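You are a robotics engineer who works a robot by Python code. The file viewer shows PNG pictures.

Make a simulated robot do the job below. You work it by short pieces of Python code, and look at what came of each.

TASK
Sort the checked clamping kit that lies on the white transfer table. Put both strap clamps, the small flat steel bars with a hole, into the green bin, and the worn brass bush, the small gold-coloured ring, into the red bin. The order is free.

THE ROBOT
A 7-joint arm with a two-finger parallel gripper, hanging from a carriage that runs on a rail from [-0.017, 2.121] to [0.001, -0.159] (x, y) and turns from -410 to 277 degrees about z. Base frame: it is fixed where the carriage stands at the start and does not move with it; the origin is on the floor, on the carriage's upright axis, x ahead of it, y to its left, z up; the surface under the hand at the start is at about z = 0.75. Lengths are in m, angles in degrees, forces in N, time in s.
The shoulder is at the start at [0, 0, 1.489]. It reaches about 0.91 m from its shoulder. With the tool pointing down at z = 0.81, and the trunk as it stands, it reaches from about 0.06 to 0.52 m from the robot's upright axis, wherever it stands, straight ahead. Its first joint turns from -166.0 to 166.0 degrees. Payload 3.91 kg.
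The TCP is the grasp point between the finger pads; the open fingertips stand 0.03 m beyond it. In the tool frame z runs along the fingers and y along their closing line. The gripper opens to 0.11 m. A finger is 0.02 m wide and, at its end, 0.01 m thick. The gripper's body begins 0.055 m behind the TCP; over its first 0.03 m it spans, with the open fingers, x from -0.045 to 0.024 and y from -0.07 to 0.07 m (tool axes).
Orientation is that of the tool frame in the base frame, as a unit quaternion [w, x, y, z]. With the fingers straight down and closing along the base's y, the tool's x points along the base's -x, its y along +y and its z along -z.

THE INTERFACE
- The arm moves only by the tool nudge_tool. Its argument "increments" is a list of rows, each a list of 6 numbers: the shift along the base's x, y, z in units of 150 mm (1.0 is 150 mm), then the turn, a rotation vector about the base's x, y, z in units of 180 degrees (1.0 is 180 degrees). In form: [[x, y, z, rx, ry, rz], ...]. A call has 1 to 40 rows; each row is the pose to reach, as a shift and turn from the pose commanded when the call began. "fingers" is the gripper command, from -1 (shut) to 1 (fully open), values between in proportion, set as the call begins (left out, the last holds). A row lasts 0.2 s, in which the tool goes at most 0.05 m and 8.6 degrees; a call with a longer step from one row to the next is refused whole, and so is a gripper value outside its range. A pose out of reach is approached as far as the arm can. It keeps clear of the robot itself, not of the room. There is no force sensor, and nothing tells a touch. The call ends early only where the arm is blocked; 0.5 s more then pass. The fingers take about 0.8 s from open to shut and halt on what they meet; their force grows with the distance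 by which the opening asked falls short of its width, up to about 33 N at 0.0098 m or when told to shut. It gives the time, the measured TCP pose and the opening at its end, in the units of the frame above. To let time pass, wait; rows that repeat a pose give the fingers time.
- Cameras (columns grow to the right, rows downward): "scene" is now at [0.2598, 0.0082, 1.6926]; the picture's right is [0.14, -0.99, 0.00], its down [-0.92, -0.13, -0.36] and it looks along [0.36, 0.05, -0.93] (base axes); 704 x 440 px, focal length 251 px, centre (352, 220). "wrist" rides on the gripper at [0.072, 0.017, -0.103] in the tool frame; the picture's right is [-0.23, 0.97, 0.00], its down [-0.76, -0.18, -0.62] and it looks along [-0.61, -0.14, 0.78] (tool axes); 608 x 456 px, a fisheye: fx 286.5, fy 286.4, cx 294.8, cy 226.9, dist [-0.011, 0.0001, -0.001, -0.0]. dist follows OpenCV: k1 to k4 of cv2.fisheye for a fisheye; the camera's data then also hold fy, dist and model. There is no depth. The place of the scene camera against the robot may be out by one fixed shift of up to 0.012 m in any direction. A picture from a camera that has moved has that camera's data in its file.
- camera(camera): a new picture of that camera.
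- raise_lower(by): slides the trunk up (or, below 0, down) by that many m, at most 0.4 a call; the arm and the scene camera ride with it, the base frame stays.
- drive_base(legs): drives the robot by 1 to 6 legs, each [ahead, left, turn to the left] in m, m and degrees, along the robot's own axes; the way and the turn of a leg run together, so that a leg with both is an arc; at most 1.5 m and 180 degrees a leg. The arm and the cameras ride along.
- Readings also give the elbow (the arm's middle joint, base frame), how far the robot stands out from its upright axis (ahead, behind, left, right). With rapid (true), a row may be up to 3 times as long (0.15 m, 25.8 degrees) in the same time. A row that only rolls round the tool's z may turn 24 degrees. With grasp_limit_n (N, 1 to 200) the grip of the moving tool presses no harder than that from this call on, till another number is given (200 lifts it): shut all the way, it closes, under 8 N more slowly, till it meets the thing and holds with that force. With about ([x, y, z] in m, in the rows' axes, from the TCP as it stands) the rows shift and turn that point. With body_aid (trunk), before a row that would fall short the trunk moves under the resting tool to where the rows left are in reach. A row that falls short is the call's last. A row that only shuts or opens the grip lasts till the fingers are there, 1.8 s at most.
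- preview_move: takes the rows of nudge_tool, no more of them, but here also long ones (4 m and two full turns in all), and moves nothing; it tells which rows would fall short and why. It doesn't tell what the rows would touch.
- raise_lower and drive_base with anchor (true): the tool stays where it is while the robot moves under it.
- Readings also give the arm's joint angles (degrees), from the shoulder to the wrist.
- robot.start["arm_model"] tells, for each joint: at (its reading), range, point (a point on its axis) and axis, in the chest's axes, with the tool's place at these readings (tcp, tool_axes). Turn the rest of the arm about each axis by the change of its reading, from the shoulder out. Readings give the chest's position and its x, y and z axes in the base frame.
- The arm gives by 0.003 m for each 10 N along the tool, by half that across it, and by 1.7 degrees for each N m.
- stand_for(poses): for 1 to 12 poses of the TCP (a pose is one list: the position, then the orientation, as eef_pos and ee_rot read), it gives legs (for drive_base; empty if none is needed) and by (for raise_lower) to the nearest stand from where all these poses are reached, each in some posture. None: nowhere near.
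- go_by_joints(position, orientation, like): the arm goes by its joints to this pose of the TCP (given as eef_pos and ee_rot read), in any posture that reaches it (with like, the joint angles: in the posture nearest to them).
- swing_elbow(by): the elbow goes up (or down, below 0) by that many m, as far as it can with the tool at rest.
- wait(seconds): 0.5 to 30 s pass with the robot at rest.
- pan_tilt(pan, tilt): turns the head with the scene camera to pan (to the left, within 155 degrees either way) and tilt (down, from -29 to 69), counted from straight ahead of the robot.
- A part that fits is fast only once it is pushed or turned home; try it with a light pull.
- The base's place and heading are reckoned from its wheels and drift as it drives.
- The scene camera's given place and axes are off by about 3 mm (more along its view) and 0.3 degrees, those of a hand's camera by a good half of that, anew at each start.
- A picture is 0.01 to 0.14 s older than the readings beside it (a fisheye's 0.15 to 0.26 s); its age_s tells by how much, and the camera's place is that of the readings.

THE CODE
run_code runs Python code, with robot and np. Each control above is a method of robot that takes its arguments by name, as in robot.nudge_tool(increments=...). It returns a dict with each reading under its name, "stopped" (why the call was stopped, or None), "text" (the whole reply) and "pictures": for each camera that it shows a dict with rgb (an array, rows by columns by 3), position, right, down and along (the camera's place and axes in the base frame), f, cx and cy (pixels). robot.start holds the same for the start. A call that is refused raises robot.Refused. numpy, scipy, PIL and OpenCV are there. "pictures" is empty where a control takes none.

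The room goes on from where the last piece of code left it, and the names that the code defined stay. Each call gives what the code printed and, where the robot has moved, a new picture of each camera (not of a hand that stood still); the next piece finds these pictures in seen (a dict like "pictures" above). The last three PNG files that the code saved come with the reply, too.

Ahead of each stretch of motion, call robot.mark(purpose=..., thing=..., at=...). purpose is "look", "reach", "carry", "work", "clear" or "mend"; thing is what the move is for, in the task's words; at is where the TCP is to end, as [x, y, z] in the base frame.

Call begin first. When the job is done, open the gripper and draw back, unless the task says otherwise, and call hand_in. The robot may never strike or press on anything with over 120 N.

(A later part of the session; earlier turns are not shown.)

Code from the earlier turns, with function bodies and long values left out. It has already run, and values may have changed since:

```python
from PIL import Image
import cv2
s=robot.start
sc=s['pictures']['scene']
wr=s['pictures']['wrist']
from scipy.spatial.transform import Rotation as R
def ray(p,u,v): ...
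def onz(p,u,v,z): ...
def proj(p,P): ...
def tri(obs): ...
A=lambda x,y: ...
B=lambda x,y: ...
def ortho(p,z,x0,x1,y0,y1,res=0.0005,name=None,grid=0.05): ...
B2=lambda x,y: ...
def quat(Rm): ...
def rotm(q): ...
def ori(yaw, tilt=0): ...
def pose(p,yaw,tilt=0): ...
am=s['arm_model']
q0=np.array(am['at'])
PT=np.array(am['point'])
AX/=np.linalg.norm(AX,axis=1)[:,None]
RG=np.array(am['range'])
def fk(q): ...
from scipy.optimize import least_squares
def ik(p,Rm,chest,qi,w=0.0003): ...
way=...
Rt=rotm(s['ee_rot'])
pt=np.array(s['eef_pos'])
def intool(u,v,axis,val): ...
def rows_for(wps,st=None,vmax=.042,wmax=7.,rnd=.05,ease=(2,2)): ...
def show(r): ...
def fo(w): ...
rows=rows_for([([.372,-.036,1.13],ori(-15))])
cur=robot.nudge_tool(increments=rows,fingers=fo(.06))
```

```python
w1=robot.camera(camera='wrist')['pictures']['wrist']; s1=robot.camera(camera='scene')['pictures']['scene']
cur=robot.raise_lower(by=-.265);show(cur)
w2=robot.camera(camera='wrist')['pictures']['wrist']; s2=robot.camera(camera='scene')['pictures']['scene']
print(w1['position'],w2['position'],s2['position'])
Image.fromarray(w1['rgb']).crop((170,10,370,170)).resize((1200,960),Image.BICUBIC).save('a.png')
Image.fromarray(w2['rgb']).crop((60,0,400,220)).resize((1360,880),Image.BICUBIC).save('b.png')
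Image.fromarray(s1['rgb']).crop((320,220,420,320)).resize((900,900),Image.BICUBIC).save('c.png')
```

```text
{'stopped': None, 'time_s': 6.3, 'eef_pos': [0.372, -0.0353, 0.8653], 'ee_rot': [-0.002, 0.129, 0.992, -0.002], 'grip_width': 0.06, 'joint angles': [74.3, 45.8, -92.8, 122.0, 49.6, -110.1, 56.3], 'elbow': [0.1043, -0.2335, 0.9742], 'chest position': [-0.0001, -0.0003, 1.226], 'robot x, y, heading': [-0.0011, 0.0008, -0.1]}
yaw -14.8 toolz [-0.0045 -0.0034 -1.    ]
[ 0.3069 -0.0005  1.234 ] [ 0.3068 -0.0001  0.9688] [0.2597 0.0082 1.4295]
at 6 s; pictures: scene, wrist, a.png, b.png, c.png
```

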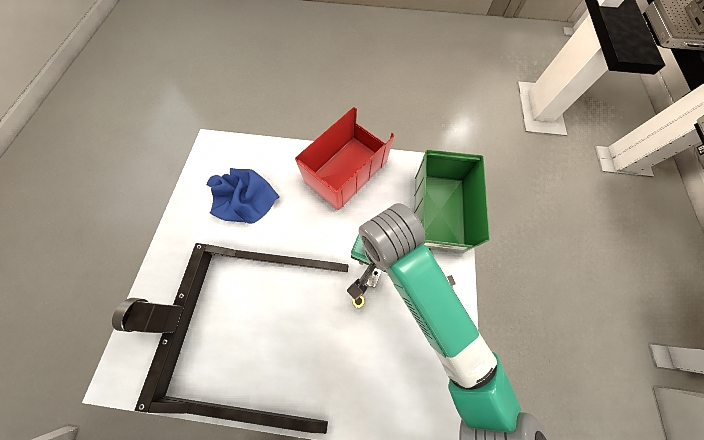

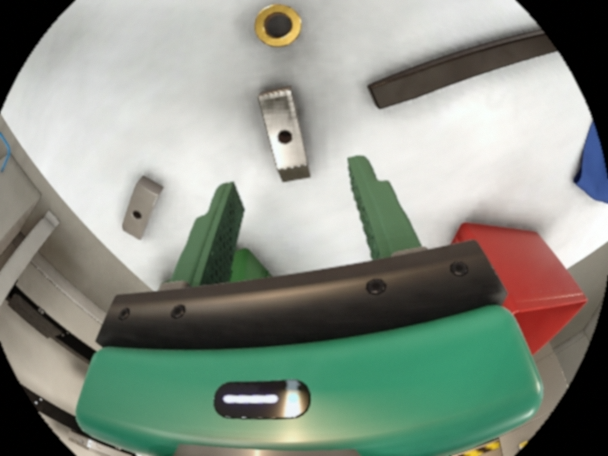

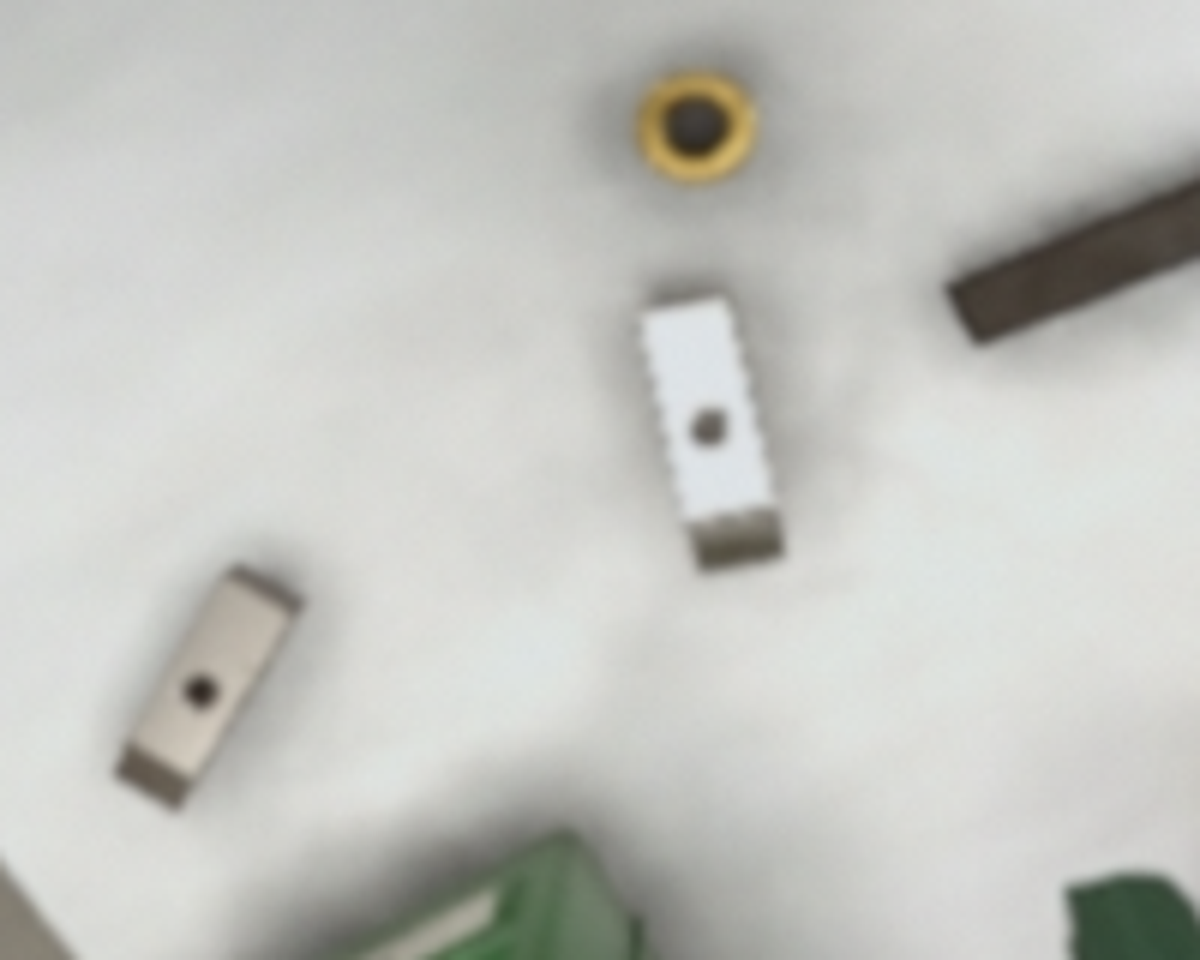

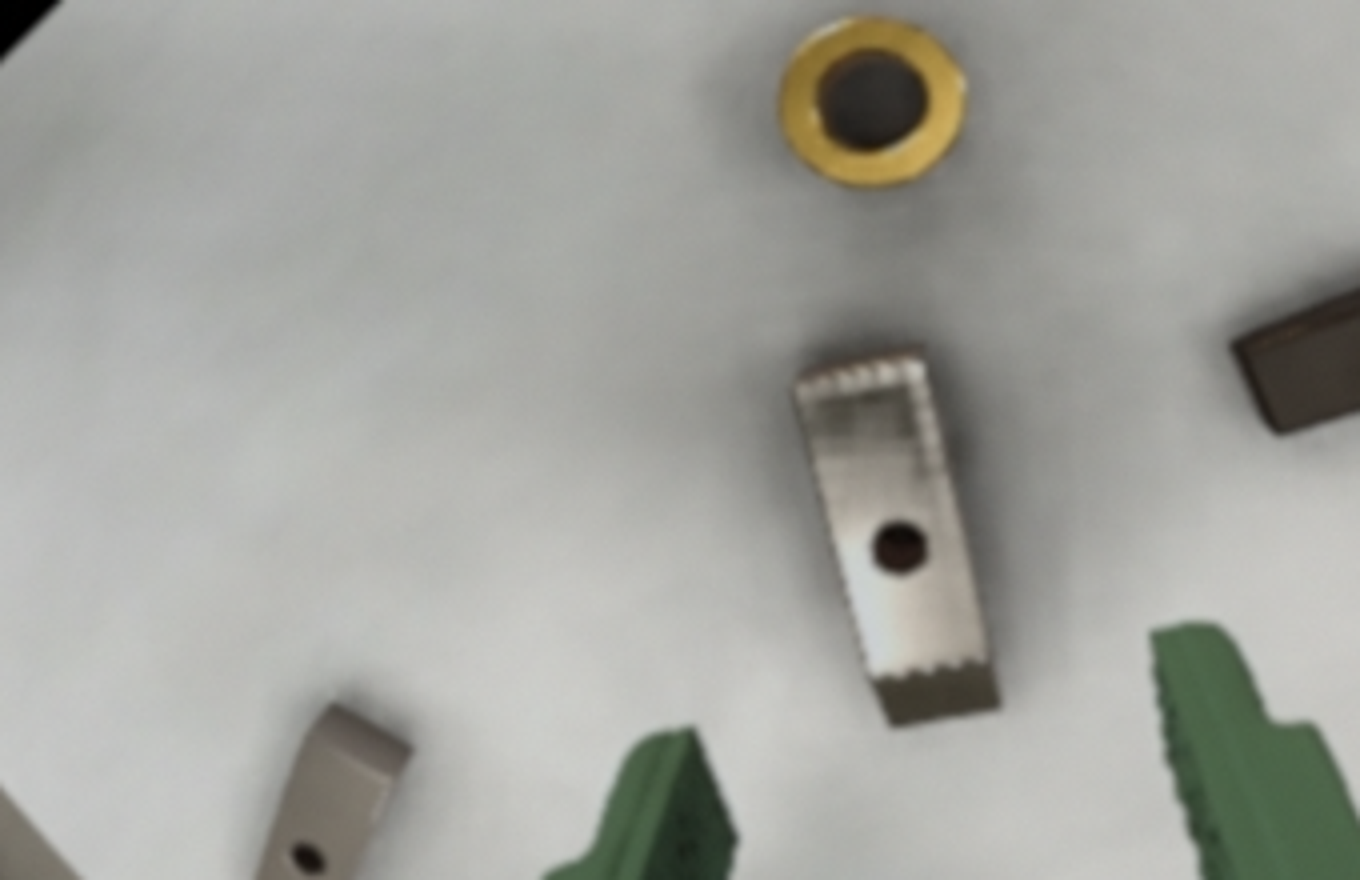

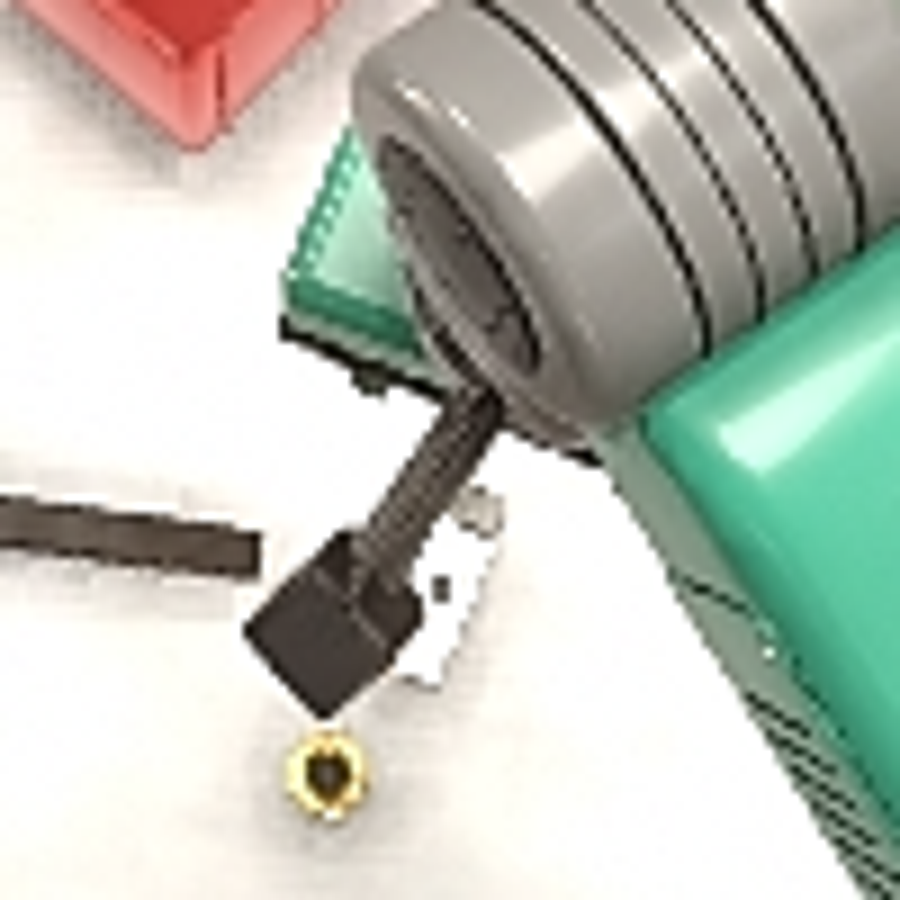

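```python
C=lambda x,y:(w1,170+(x+.5)/6-.5,10+(y+.5)/6-.5)
Dd=lambda x,y:(w2,60+(x+.5)/4-.5,(y+.5)/4-.5)
print('hole1',tri([B(586,249),C(708,427),Dd(899,547)]))
print('hole2',tri([B(260,431),C(200,691),Dd(308,857)]))
print('ring',tri([B(600,10),C(696,126),Dd(873,100)]))
print('c1 near-left-bottom (+y)',tri([B(633,141),Dd(922,346)]))
print('c1 near-left-top',tri([B(612,143),C(724,299),Dd(923,362)]))
print('c1 far right',tri([B(580,367),C(700,572),Dd(892,725)]))
print('c1 far left',tri([B(632,360),C(783,555),Dd(1000,707)]))
print('c2 bottom corner',tri([B(335,368),C(303,601),Dd(411,749)]), tri([B(303,336),C(237,565),Dd(335,704)]))
print('green near-left bottom',tri([B2(385,98),C(568,832)]))
print('fork end',tri([B(797,188),C(979,345),Dd(1279,433)]))
print('table corner far left',tri([(wr,498,180),(w1,573,152)]))
for p,n in((w2,'a.png'),(w1,'b.png')):
    ortho(p,.772,.26,.48,-.28,.08,.0003,n,.02)
Image.fromarray(s2['rgb']).crop((280,95,510,270)).resize((230*5,175*5),Image.BICUBIC).save('c.png')
```

```text
hole1 (array([ 0.37  , -0.0464,  0.7577]), [0.0007, 0.0026, 0.0025])
hole2 (array([ 0.3629, -0.2153,  0.7558]), [0.0012, 0.0016, 0.0019])
ring (array([ 0.2935, -0.0088,  0.7675]), [0.0002, 0.0021, 0.0022])
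c1 near-left-bottom (+y) (array([ 0.3396, -0.0223,  0.7466]), [0.0005, 0.0005])
c1 near-left-top (array([ 0.3395, -0.0249,  0.7576]), [0.0013, 0.0029, 0.0026])
c1 far right (array([ 0.408 , -0.0696,  0.7494]), [0.0009, 0.0028, 0.0026])
c1 far left (array([ 0.4138, -0.0464,  0.7529]), [0.0001, 0.0026, 0.0026])
c2 bottom corner (array([ 0.3576, -0.1766,  0.7437]), [0.0013, 0.0018, 0.0023]) (array([ 0.3373, -0.1887,  0.7405]), [0.0014, 0.0015, 0.0023])
green near-left bottom (array([ 0.4619, -0.1491,  0.7414]), [0.0002, 0.0002])
fork end (array([0.3824, 0.03  , 0.7544]), [0.0011, 0.0031, 0.0023])
table corner far left (array([0.8056, 0.6246, 0.7053]), [0.0015, 0.0015])
at 6 s; pictures: a.png, b.png, c.png
```

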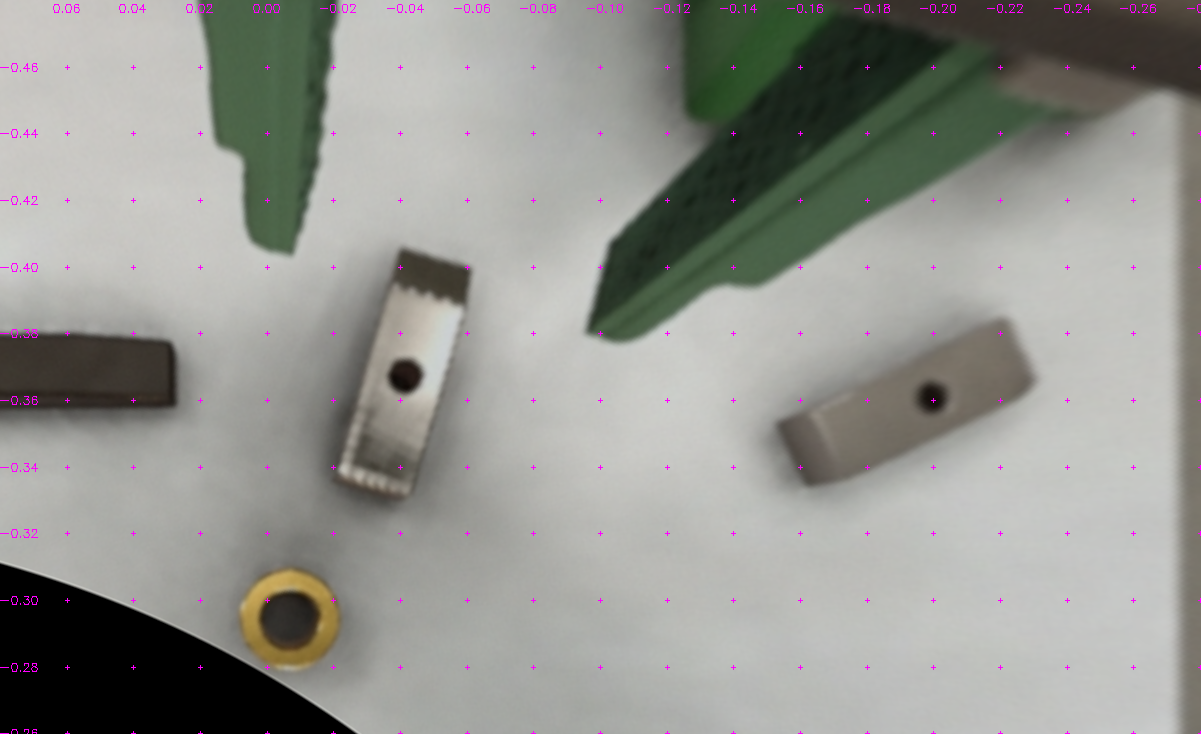

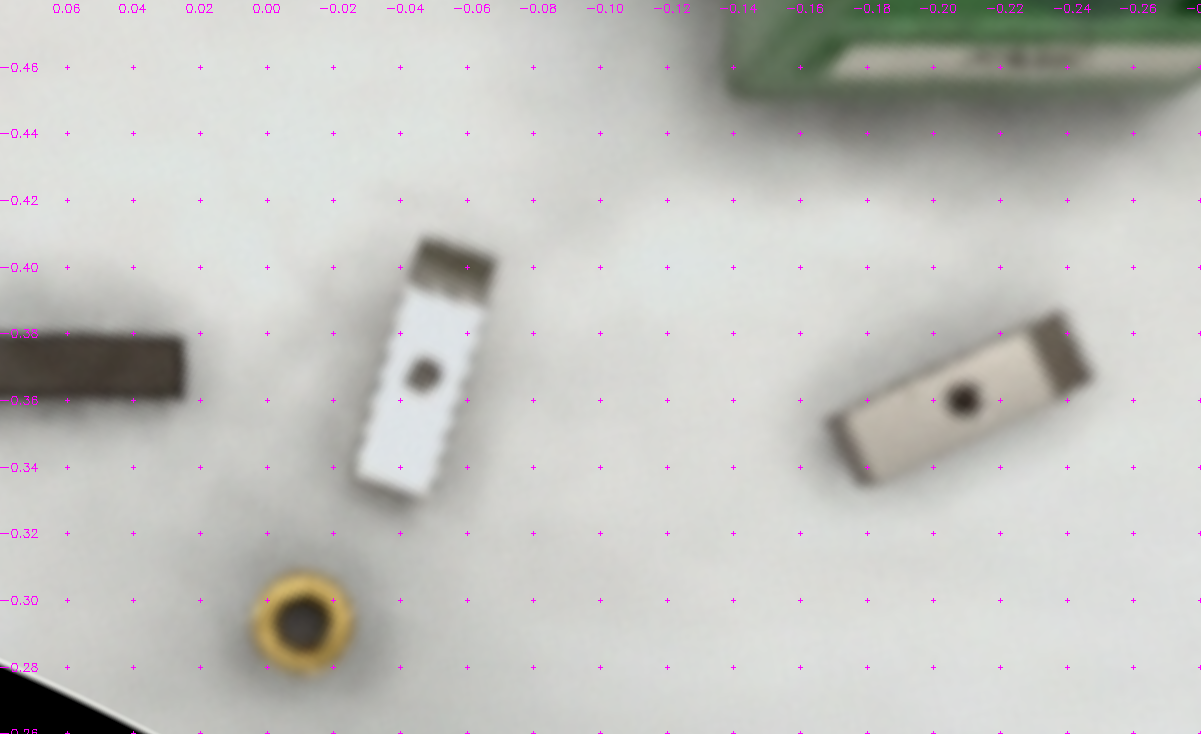

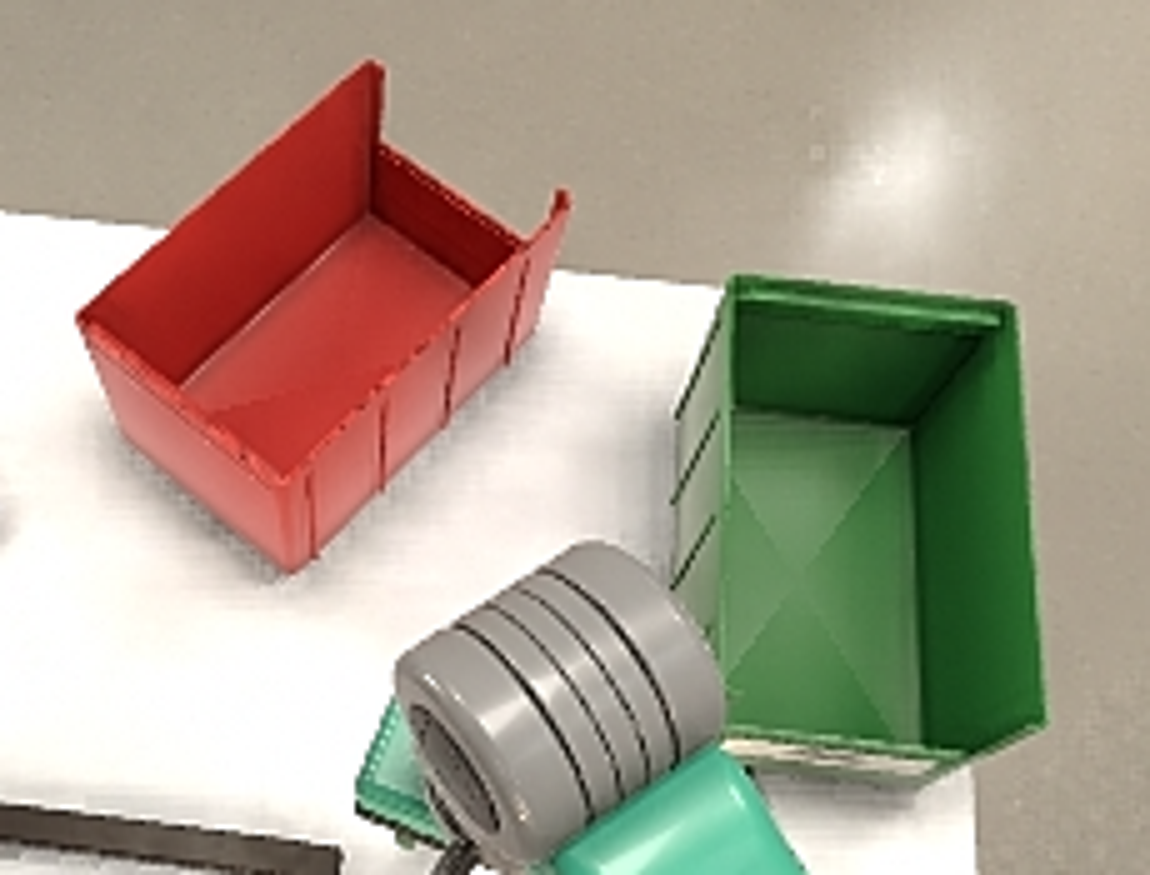

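```python
E=lambda x,y:(s2,280+(x+.5)/5-.5,95+(y+.5)/5-.5)
F=lambda x,y:(s1,320+(x+.5)/9-.5,220+(y+.5)/9-.5)
obs=dict(
 hole1=[A(414,812),B(586,249),C(708,427),Dd(899,547)],
 hole2=[A(693,860),B(260,431),C(200,691),Dd(308,857)],
 ring=[A(338,934),B(600,10),C(696,126),Dd(873,100)],
 c1_nlb=[B(633,141),Dd(922,346)],
 c1_nlt=[B(612,143),C(724,299),Dd(923,362)],
 c1_fr=[A(459,757),B(580,367),C(700,572),Dd(892,725)],
 c1_fl=[A(423,738),B(632,360),C(783,555),Dd(1000,707)],
 c2_b1=[B(335,368),C(303,601),Dd(411,749)],
 c2_b2=[B(303,336),C(237,565),Dd(335,704)],
 fork1=[A(294,775),B(797,188),C(979,345),Dd(1279,433),E(342,849)],
 g_nl_bot=[A(587,688),B2(385,98),C(568,832)],
 g_nl_top=[A(627,652),B2(235,188)],
 g_nr_top=[A(888,683),B2(63,307),E(1046,722)],
 g_fr_top=[A(882,300),B2(303,670),E(1015,303)],
 g_fl_top=[A(640,277),E(732,277),B2(497,635)],
 g_fr_floor=[A(811,381),E(911,428)],
 r_n_top=[A(243,455),B2(797,188),E(287,487)],
 r_n_bot=[A(252,518),B2(873,95),E(293,573)],
 r_l_top=[A(68,312),B2(1213,322),E(79,319),(w1,487,177),(w2,587,299)],
 r_r_top=[A(495,195),B2(703,673),E(566,192)],
 r_f_top=[A(323,67),E(375,61)],
 r_f_floor=[A(320,175),B2(1012,578),E(372,215)],
 t_fl=[(sc,234,172),(wr,498,180),(w1,573,152),(s2,200,129)],
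 t_nl=[(sc,164,376),(s2,82,402)],
 t_nr=[(sc,442,418),(w1,75,15)],
)
def camR(p): return np.stack([p['right'],p['down'],p['along']],1)
def adj(p,x):
    q=dict(p);Rm=camR(p)
    if p.get('model')=='fisheye':
        Rn=Rm@R.from_rotvec(x[0:3]).as_matrix();q['position']=np.array(p['position'])+Rm@x[3:6]
    else:
        Rn=Rm@R.from_rotvec(x[6:9]).as_matrix();q['position']=np.array(p['position'])+x[9:12]
    q['right'],q['down'],q['along']=Rn.T
    return q
def bundle(obs,onplane,verbose=True):
    names=list(obs);cams=[]
    for o in obs.values():
        for p,_,_ in o:
            if not any(p is c for c in cams): cams.append(p)
    ci=lambda p:[i for i,c in enumerate(cams) if c is p][0]
    X0=np.array([tri(obs[n])[0] for n in names]);nc=len(cams)
    def mk(x):
        out=[]
        for i,c in enumerate(cams):
            q=adj(c,x);e=x[13+6*i:19+6*i]
            Rn=R.from_rotvec(e[:3]).as_matrix()@camR(q);q['right'],q['down'],q['along']=Rn.T;q['position']=q['position']+e[3:]
            out.append(q)
        return out
    def f(x):
        cs=mk(x);X=x[13+6*nc:].reshape(-1,3);r=[]
        for n,P in zip(names,X):
            sg=.35 if n in('hole1','hole2','ring') else (.6 if n[0] in 'cf' else 1.)
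            for p,u,v in obs[n]: r+=list((proj(cs[ci(p)],P)[0]-[u,v])/sg)
            if n in onplane: r.append((P[2]-x[12])/.001)
        r+=list(x[0:3]/np.radians(.2))+list(x[3:6]/.002)+list(x[6:9]/np.radians(.3))+list(x[9:12]/.007)
        for i,c in enumerate(cams):
            e=x[13+6*i:19+6*i];w=c.get('model')=='fisheye'
            r+=list(e[:3]/np.radians(.12 if w else .04))+list(e[3:]/.0005)
        return np.array(r)
    x0=np.r_[np.zeros(12),.75,np.zeros(6*nc),X0.ravel()]
    r=least_squares(f,x0,loss='soft_l1',f_scale=1.5,x_scale=.002)
    x=r.x;cov=np.linalg.inv(r.jac.T@r.jac);sd=np.sqrt(np.diag(cov))
    cs=mk(x);X=x[13+6*nc:].reshape(-1,3)
    if verbose:
        print('cost',r.cost,'wrist rot',np.degrees(x[:3]),'t',x[3:6],'scene rot',np.degrees(x[6:9]),'t',x[9:12],'table',x[12],sd[12])
        for i in range(nc): print(' cam',i,np.degrees(x[13+6*i:16+6*i]),x[16+6*i:19+6*i])
        for n,P,sp in zip(names,X,sd[13+6*nc:].reshape(-1,3)): print(n,P,sp,[round(float(np.linalg.norm(proj(cs[ci(p)],P)[0]-[u,v])),1) for p,u,v in obs[n]])
    return x,dict(zip(names,X)),lambda p:cs[ci(p)]
plane=['c1_nlb','c2_b1','c2_b2','g_nl_bot','r_n_bot','t_fl','t_nl','t_nr']
xc,PP,cc=bundle(obs,plane)
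```

```text
cost 18.583465321684642 wrist rot [ 0.1055  0.1621 -0.0024] t [ 0.0004  0.0002 -0.0004] scene rot [0.0315 0.1288 0.1183] t [-0.0074 -0.0039 -0.0057] table 0.7480080187722778 0.0028484470707956463
 cam 0 [-0.0121  0.0023 -0.0026] [-0.     -0.0002  0.    ]
 cam 1 [-0.0916  0.0334  0.0065] [-0.     -0.0001 -0.    ]
 cam 2 [ 0.3146 -0.1034  0.1471] [0.0002 0.0005 0.0001]
 cam 3 [-0.0348  0.0521 -0.1004] [-0.0002 -0.0003 -0.0001]
 cam 4 [ 0.0108 -0.003  -0.0001] [ 0.      0.0001 -0.    ]
hole1 [ 0.3697 -0.0429  0.7624] [0.0022 0.0022 0.0027] [0.4, 0.0, 0.2, 0.0]
hole2 [ 0.3628 -0.2083  0.7619] [0.0023 0.0025 0.0027] [0.3, 0.2, 0.2, 0.1]
ring [ 0.294  -0.0059  0.7728] [0.0021 0.0021 0.0028] [0.2, 0.4, 0.0, 0.1]
c1_nlb [ 0.3393 -0.0218  0.7479] [0.0022 0.0022 0.0029] [0.5, 0.2]
c1_nlt [ 0.3398 -0.0218  0.7624] [0.0022 0.0022 0.0034] [0.6, 0.4, 0.2]
c1_fr [ 0.4073 -0.0659  0.7535] [0.0024 0.0023 0.0031] [0.2, 0.1, 0.2, 0.1]
c1_fl [ 0.4132 -0.0431  0.7559] [0.0024 0.0023 0.0031] [0.4, 0.6, 0.1, 0.3]
c2_b1 [ 0.3579 -0.1712  0.7483] [0.0023 0.0026 0.0029] [0.5, 0.2, 0.2]
c2_b2 [ 0.3378 -0.1812  0.7479] [0.0023 0.0027 0.0029] [0.3, 0.3, 0.3]
fork1 [0.3822 0.0323 0.757 ] [0.0022 0.0022 0.0028] [0.1, 0.3, 0.1, 0.1, 0.2]
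g_nl_bot [ 0.4612 -0.142   0.7481] [0.0027 0.0028 0.003 ] [0.1, 0.5, 0.3]
g_nl_top [ 0.4577 -0.1439  0.8658] [0.0028 0.0046 0.0054] [0.0, 0.0]
g_nr_top [ 0.4607 -0.2859  0.8695] [0.003  0.0042 0.0048] [0.7, 0.1, 0.5]
g_fr_top [ 0.692  -0.2839  0.8689] [0.0045 0.0049 0.0056] [0.3, 0.8, 0.9]
g_fl_top [ 0.6894 -0.136   0.8715] [0.0043 0.004  0.0052] [0.7, 0.2, 0.3]
g_fr_floor [ 0.6885 -0.2783  0.7492] [0.0162 0.0109 0.0276] [0.3, 0.2]
r_n_top [0.5381 0.0807 0.8669] [0.0031 0.0028 0.0059] [1.7, 0.1, 0.7]
r_n_bot [0.5414 0.0837 0.748 ] [0.0028 0.0027 0.003 ] [0.5, 0.2, 0.1]
r_l_top [0.6169 0.2029 0.8723] [0.0028 0.0024 0.003 ] [0.7, 0.1, 0.5, 1.0, 0.8]
r_r_top [ 0.7333 -0.0444  0.8703] [0.0049 0.0037 0.0056] [0.3, 0.1, 0.3]
r_f_top [0.807  0.0713 0.876 ] [0.0162 0.0041 0.0181] [0.2, 0.1]
r_f_floor [0.8044 0.0719 0.7505] [0.0077 0.0034 0.0098] [0.5, 0.5, 0.5]
t_fl [0.7708 0.5897 0.748 ] [0.004  0.0045 0.003 ] [0.6, 0.7, 0.4, 0.1]
t_nl [-0.0035  0.5822  0.7481] [0.0037 0.0045 0.003 ] [0.6, 0.4]
t_nr [ 0.0058 -0.3074  0.7478] [0.0035 0.0035 0.003 ] [1.0, 1.4]
at 6 s; pictures: none, as the robot has not moved
```

```python
robot.mark(purpose='reach',thing='first strap clamp',at=[.371,-.043,.782])
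rows=rows_for([([.371,-.043,.825],ori(-16),.02),([.371,-.043,.782],ori(-16))],vmax=.03,ease=(1,2))
cur=robot.nudge_tool(increments=rows);show(cur)
w3=robot.camera(camera='wrist')['pictures']['wrist']
Image.fromarray(w3['rgb']).crop((180,40,440,280)).resize((260*4,240*4),Image.BICUBIC).save('a.png')
print(proj(adj(w3,xc),[PP['hole1'],PP['ring'],PP['c1_nlb']]))
```

```text
{'stopped': None, 'time_s': 7.6, 'eef_pos': [0.3708, -0.0429, 0.7825], 'ee_rot': [0.001, 0.138, 0.99, 0.003], 'grip_width': 0.06, 'joint angles': [77.8, 49.3, -105.7, 114.6, 47.2, -94.6, 56.6], 'elbow': [0.0906, -0.2481, 0.9841], 'chest position': [0.0001, 0.0007, 1.2227], 'robot x, y, heading': [-0.0011, 0.0008, -0.1]}
yaw -15.9 toolz [ 0.0028  0.0057 -1.    ]
[[290.6955 185.6066]
 [278.422    7.2302]
 [298.3548 106.7042]]
at 8 s; pictures: scene, wrist, a.png
```

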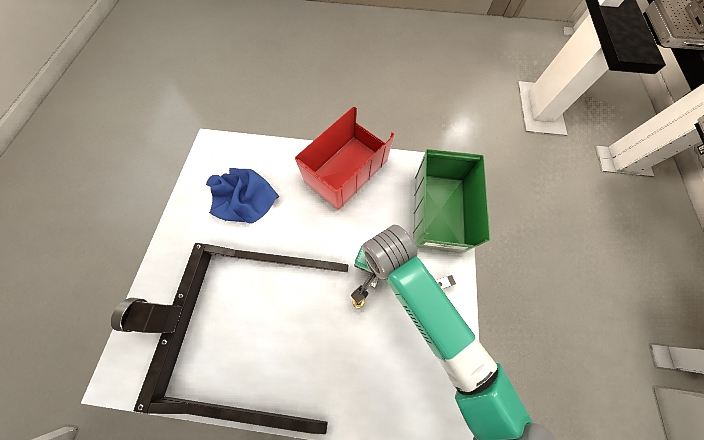

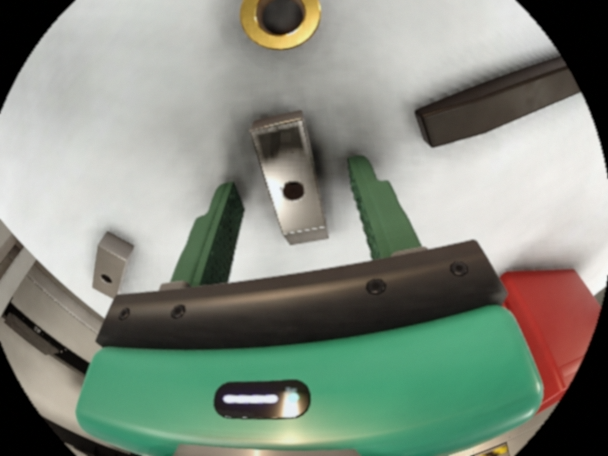

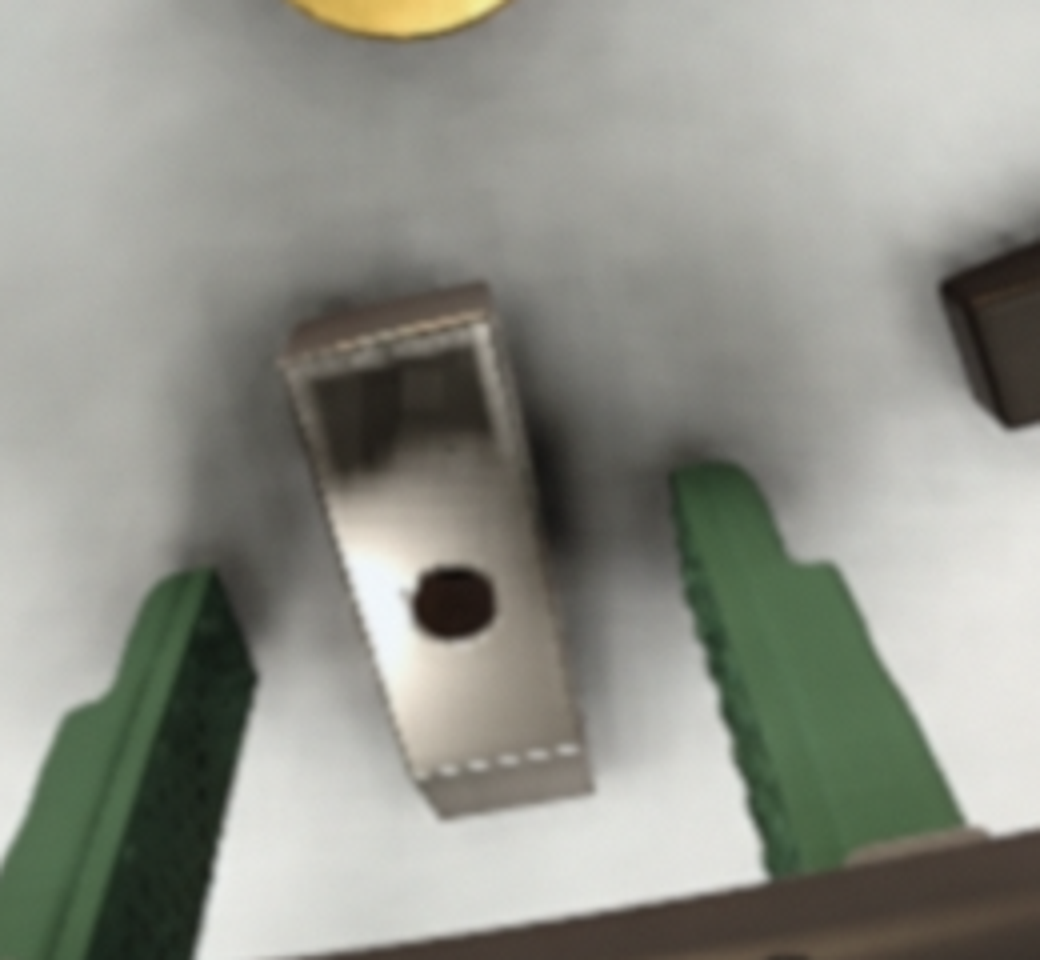

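```python
G=lambda x,y:(w3,180+(x+.5)/4-.5,40+(y+.5)/4-.5)
obs['hole1'].append(G(454,602));obs['c1_nlb'].append(G(486,283));obs['c1_nlt'].append(G(493,320));obs['c1_fr'].append(G(443,820));obs['c1_fl'].append(G(594,791));obs['fork1'].append(G(1010,428))
obs['hole2'].append((w3,106,278.5))
xc,PP,cc=bundle(obs,plane)
ortho(cc(s2),.87,.42,.76,-.33,-.08,.0004,'a.png',.02)
ortho(cc(s2),.87,.5,.85,-.1,.25,.0004,'b.png',.02);
```

```text
cost 25.573287117260683 wrist rot [-0.0196  0.1987  0.0051] t [ 0.0002  0.0001 -0.0005] scene rot [0.058  0.0946 0.0877] t [-0.0063 -0.0044 -0.0061] table 0.7492651684246636 0.0026840129814535477
 cam 0 [-0.0119  0.0049 -0.0025] [-0.0001 -0.0002 -0.    ]
 cam 1 [-0.1371  0.0363  0.0195] [-0.     -0.0001  0.    ]
 cam 2 [ 0.3418 -0.1422  0.1877] [0.0003 0.0005 0.0001]
 cam 3 [-0.0648 -0.0667 -0.042 ] [ 0.0004 -0.0002  0.0002]
 cam 4 [ 0.0393  0.0938 -0.0783] [-0.0009 -0.0001 -0.0003]
 cam 5 [ 0.011  -0.0061  0.0005] [ 0.      0.0001 -0.    ]
hole1 [ 0.3708 -0.043   0.7637] [0.0021 0.0021 0.0024] [0.4, 0.1, 0.1, 0.1, 0.1]
hole2 [ 0.3641 -0.2072  0.7642] [0.0022 0.0023 0.0024] [0.3, 0.2, 0.2, 0.3, 0.3]
ring [ 0.2953 -0.0061  0.7737] [0.002  0.002  0.0027] [0.2, 0.4, 0.0, 0.1]
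c1_nlb [ 0.3403 -0.0217  0.749 ] [0.0021 0.002  0.0027] [0.4, 0.5, 0.2]
c1_nlt [ 0.3409 -0.0216  0.7633] [0.0021 0.002  0.003 ] [0.4, 0.6, 0.4, 0.3]
c1_fr [ 0.4082 -0.0657  0.7556] [0.0023 0.0022 0.0025] [0.1, 0.3, 0.2, 0.2, 0.1]
c1_fl [ 0.4149 -0.0432  0.7553] [0.0023 0.0021 0.0026] [0.4, 1.0, 0.2, 0.2, 0.4]
c2_b1 [ 0.3592 -0.1709  0.7496] [0.0023 0.0025 0.0028] [0.5, 0.2, 0.3]
c2_b2 [ 0.3392 -0.1809  0.7492] [0.0023 0.0025 0.0028] [0.3, 0.3, 0.3]
fork1 [0.3834 0.0319 0.7587] [0.0022 0.0021 0.0024] [0.2, 0.6, 0.2, 0.3, 0.1, 0.5]
g_nl_bot [ 0.4623 -0.1418  0.7494] [0.0026 0.0027 0.0028] [0.2, 0.5, 0.4]
g_nl_top [ 0.4585 -0.1435  0.8671] [0.0027 0.0045 0.0053] [0.0, 0.0]
g_nr_top [ 0.4616 -0.285   0.871 ] [0.0029 0.0041 0.0047] [0.6, 0.1, 0.5]
g_fr_top [ 0.6921 -0.2828  0.8709] [0.0044 0.0048 0.0054] [0.3, 0.8, 0.8]
g_fl_top [ 0.6895 -0.1355  0.8733] [0.0042 0.0039 0.0052] [0.6, 0.2, 0.4]
g_fr_floor [ 0.6897 -0.2778  0.7496] [0.0162 0.0109 0.0276] [0.3, 0.2]
r_n_top [0.5387 0.0805 0.868 ] [0.003  0.0027 0.0058] [1.7, 0.2, 0.7]
r_n_bot [0.5422 0.0834 0.7493] [0.0027 0.0026 0.0028] [0.5, 0.2, 0.1]
r_l_top [0.6169 0.2026 0.8739] [0.0028 0.0024 0.0029] [0.7, 0.0, 0.6, 1.1, 1.0]
r_r_top [ 0.7334 -0.0442  0.872 ] [0.0049 0.0036 0.0056] [0.3, 0.1, 0.2]
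r_f_top [0.8081 0.0715 0.8762] [0.0162 0.0041 0.018 ] [0.2, 0.1]
r_f_floor [0.8042 0.0719 0.7527] [0.0077 0.0034 0.0097] [0.5, 0.6, 0.6]
t_fl [0.7711 0.5891 0.7493] [0.0038 0.0042 0.0029] [0.6, 0.6, 0.3, 0.2]
t_nl [-0.002   0.5807  0.7493] [0.0037 0.0043 0.0029] [0.5, 0.3]
t_nr [ 0.0082 -0.3069  0.7491] [0.0034 0.0034 0.0029] [1.1, 1.6]
at 8 s; pictures: a.png, b.png
```

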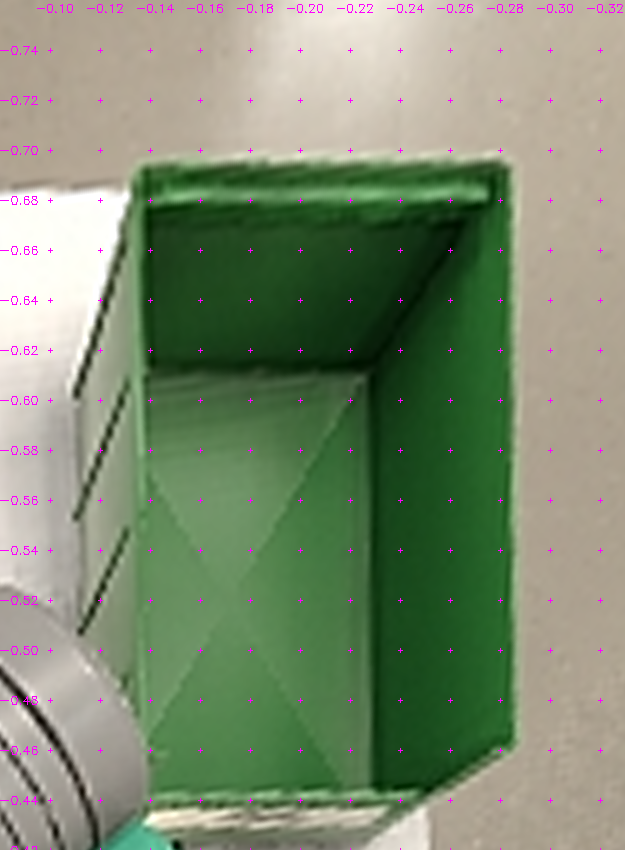

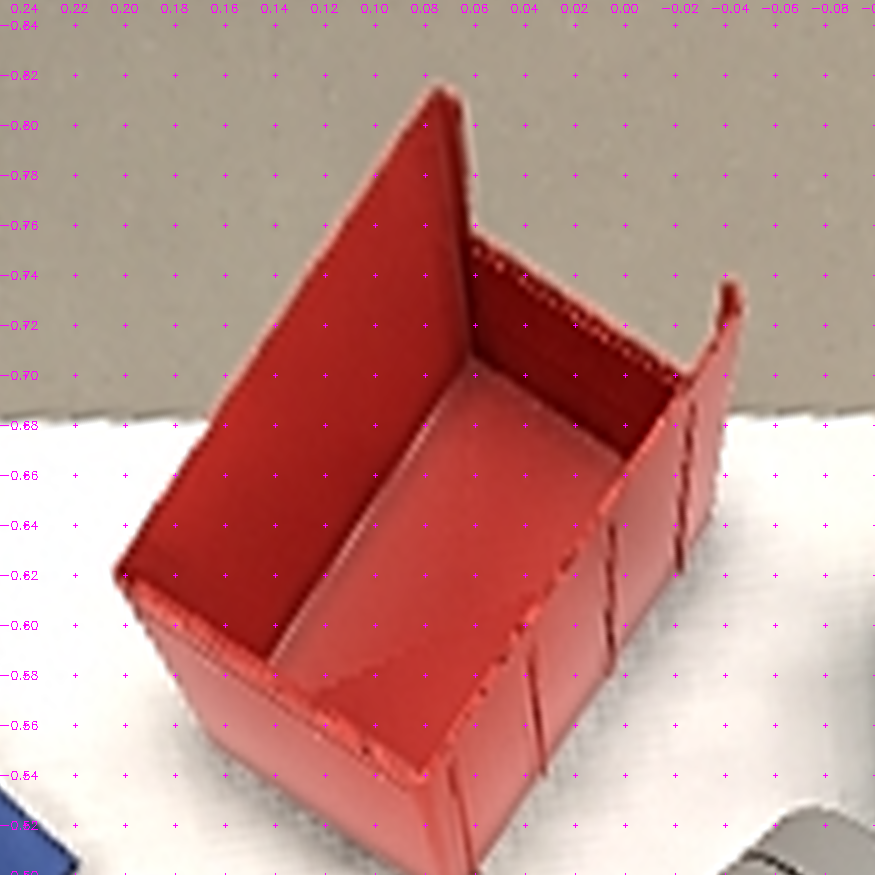

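```python
s3=robot.camera(camera='scene')['pictures']['scene']
ims=[]
for sp,wp in ((s1,w1),(s3,w3)):
    spc=adj(sp,xc);Rc=camR(wp);o=np.array(wp['position'])
    u0,v0=proj(spc,o)[0].astype(int)-22
    im=np.array(Image.fromarray(np.clip(255*(sp['rgb']/255.)**.6,0,255).astype(np.uint8)).crop((u0,v0,u0+44,v0+44)).resize((660,660),Image.BICUBIC))
    for (za,zb,col) in ((-.024,0,(255,0,0)),):
        cs=np.array([[x,y,z] for x in(-.012,.012) for y in(-.012,.012) for z in(za,zb)])
        uv=(proj(spc,o+cs@Rc.T)-[u0,v0]+.5)*15
        for i in range(8):
            for j in range(i):
                if np.sum(cs[i]!=cs[j])==1: cv2.line(im,tuple(uv[i].astype(int).tolist()),tuple(uv[j].astype(int).tolist()),col,1)
    ims.append(im)
Image.fromarray(np.hstack(ims)).save('a.png')
rows=rows_for([([.375,-.045,.935],ori(-22),.07),([.585,-.21,.935],ori(-89.3),.04),([.585,-.21,.79],ori(-89.3))])
print(len(rows),robot.preview_move(increments=rows)['text'])
print(np.array(rows)[:,:3]*.15+cur['eef_pos'])
```

```text
18 every row is in reach
[[ 0.3712 -0.0431  0.7959]
 [ 0.3719 -0.0435  0.8228]
 [ 0.373  -0.044   0.8631]
 [ 0.3796 -0.0489  0.9022]
 [ 0.3979 -0.0631  0.9263]
 [ 0.4181 -0.0789  0.9341]
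 [ 0.439  -0.0953  0.935 ]
 [ 0.46   -0.1117  0.935 ]
 [ 0.4809 -0.1282  0.935 ]
 [ 0.5019 -0.1447  0.935 ]
 [ 0.5229 -0.1612  0.935 ]
 [ 0.5438 -0.1776  0.935 ]
 [ 0.5648 -0.1941  0.9334]
 [ 0.5834 -0.2088  0.9108]
 [ 0.585  -0.21    0.8706]
 [ 0.585  -0.21    0.8303]
 [ 0.585  -0.21    0.8034]
 [ 0.585  -0.21    0.79  ]]
at 8 s; pictures: scene, wrist, a.png
```

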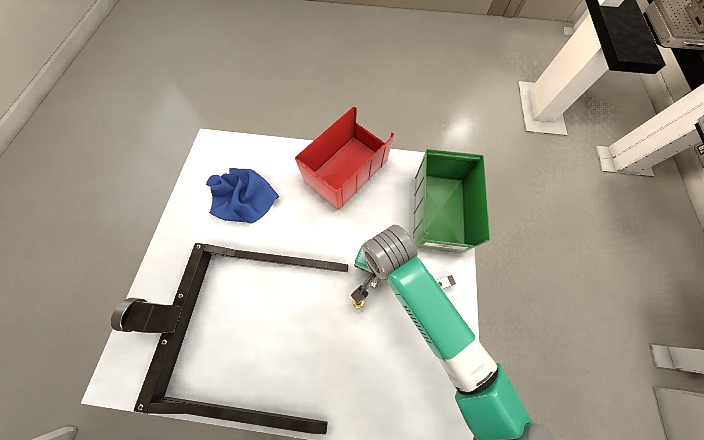

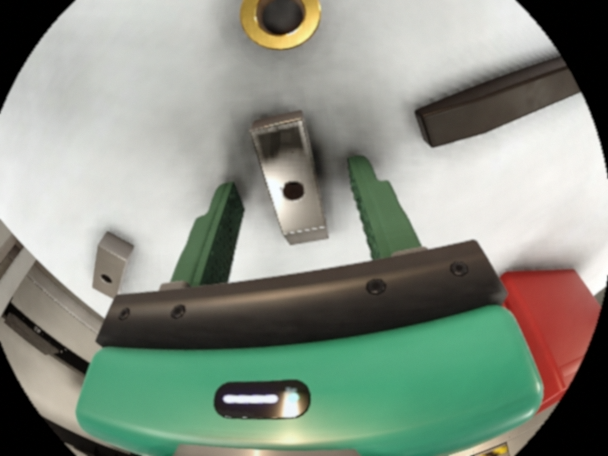

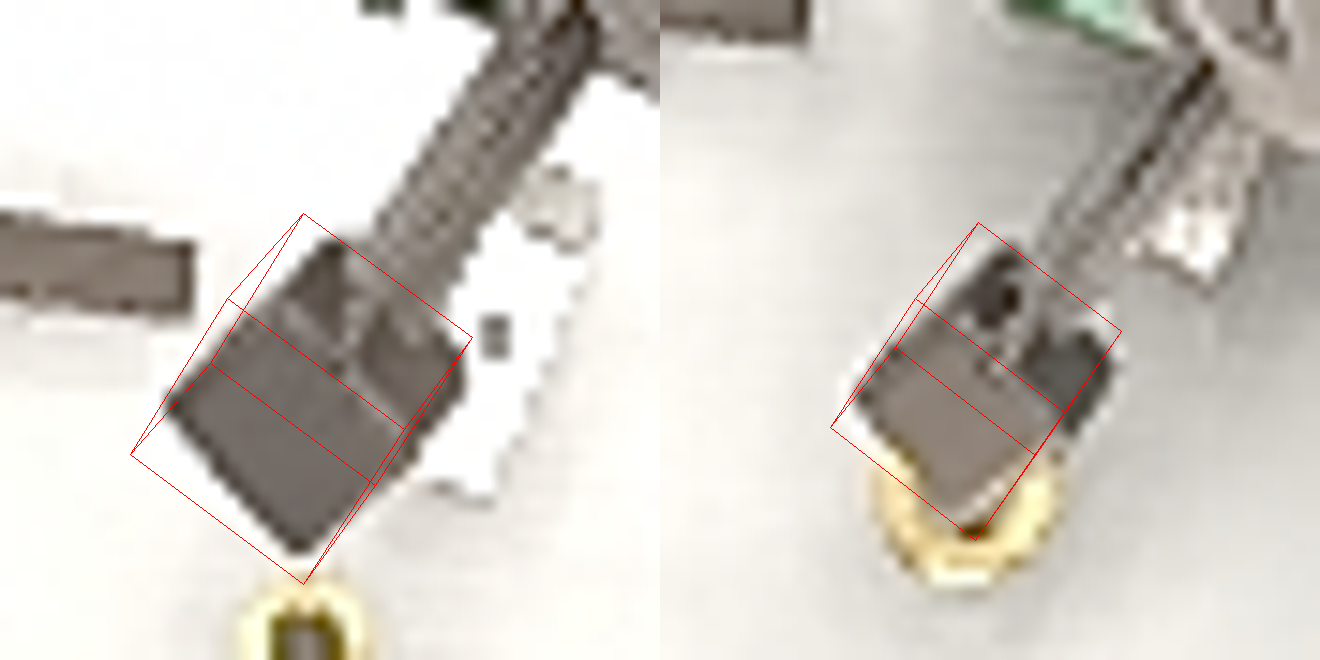

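```python
cur=robot.nudge_tool(increments=[[0]*6],fingers=-1);show(cur)
zg1=cur['eef_pos'][2]
if .018<cur['grip_width']<.03:
    robot.mark(purpose='carry',thing='first strap clamp to the green bin',at=[.585,-.213,.787])
    rows=rows_for([([.375,-.045,.937],ori(-22),.07),([.585,-.213,.937],ori(-89.3),.04),([.585,-.213,.868],ori(-89.3))])
    cur=robot.nudge_tool(increments=rows);show(cur)
    w4=robot.camera(camera='wrist')['pictures']['wrist'];s4=robot.camera(camera='scene')['pictures']['scene']
    Image.fromarray(w4['rgb']).resize((1216,912),Image.BICUBIC).save('a.png')
    Image.fromarray(s4['rgb']).crop((380,110,540,280)).resize((960,1020),Image.BICUBIC).save('b.png')
```

```text
{'stopped': None, 'time_s': 8.6, 'eef_pos': [0.3709, -0.0432, 0.7826], 'ee_rot': [0.002, 0.138, 0.99, 0.003], 'grip_width': 0.0248, 'joint angles': [77.9, 49.3, -105.7, 114.6, 47.2, -94.5, 56.5], 'elbow': [0.0892, -0.2508, 0.9838], 'chest position': [0.0001, 0.0009, 1.2228], 'robot x, y, heading': [-0.0011, 0.0008, -0.1]}
yaw -15.9 toolz [ 0.0048  0.0054 -1.    ]
{'stopped': None, 'time_s': 12.3, 'eef_pos': [0.5858, -0.2123, 0.8655], 'ee_rot': [0.0, 0.705, 0.709, 0.0], 'grip_width': 0.0248, 'joint angles': [50.1, 67.5, -78.2, 60.7, 64.7, -88.8, 98.2], 'elbow': [0.2417, -0.2328, 1.0953], 'chest position': [0.0005, 0.0003, 1.2236], 'robot x, y, heading': [-0.0011, 0.0008, -0.1]}
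yaw -89.7 toolz [ 0.  0. -1.]
at 12 s; pictures: scene, wrist, a.png, b.png
```

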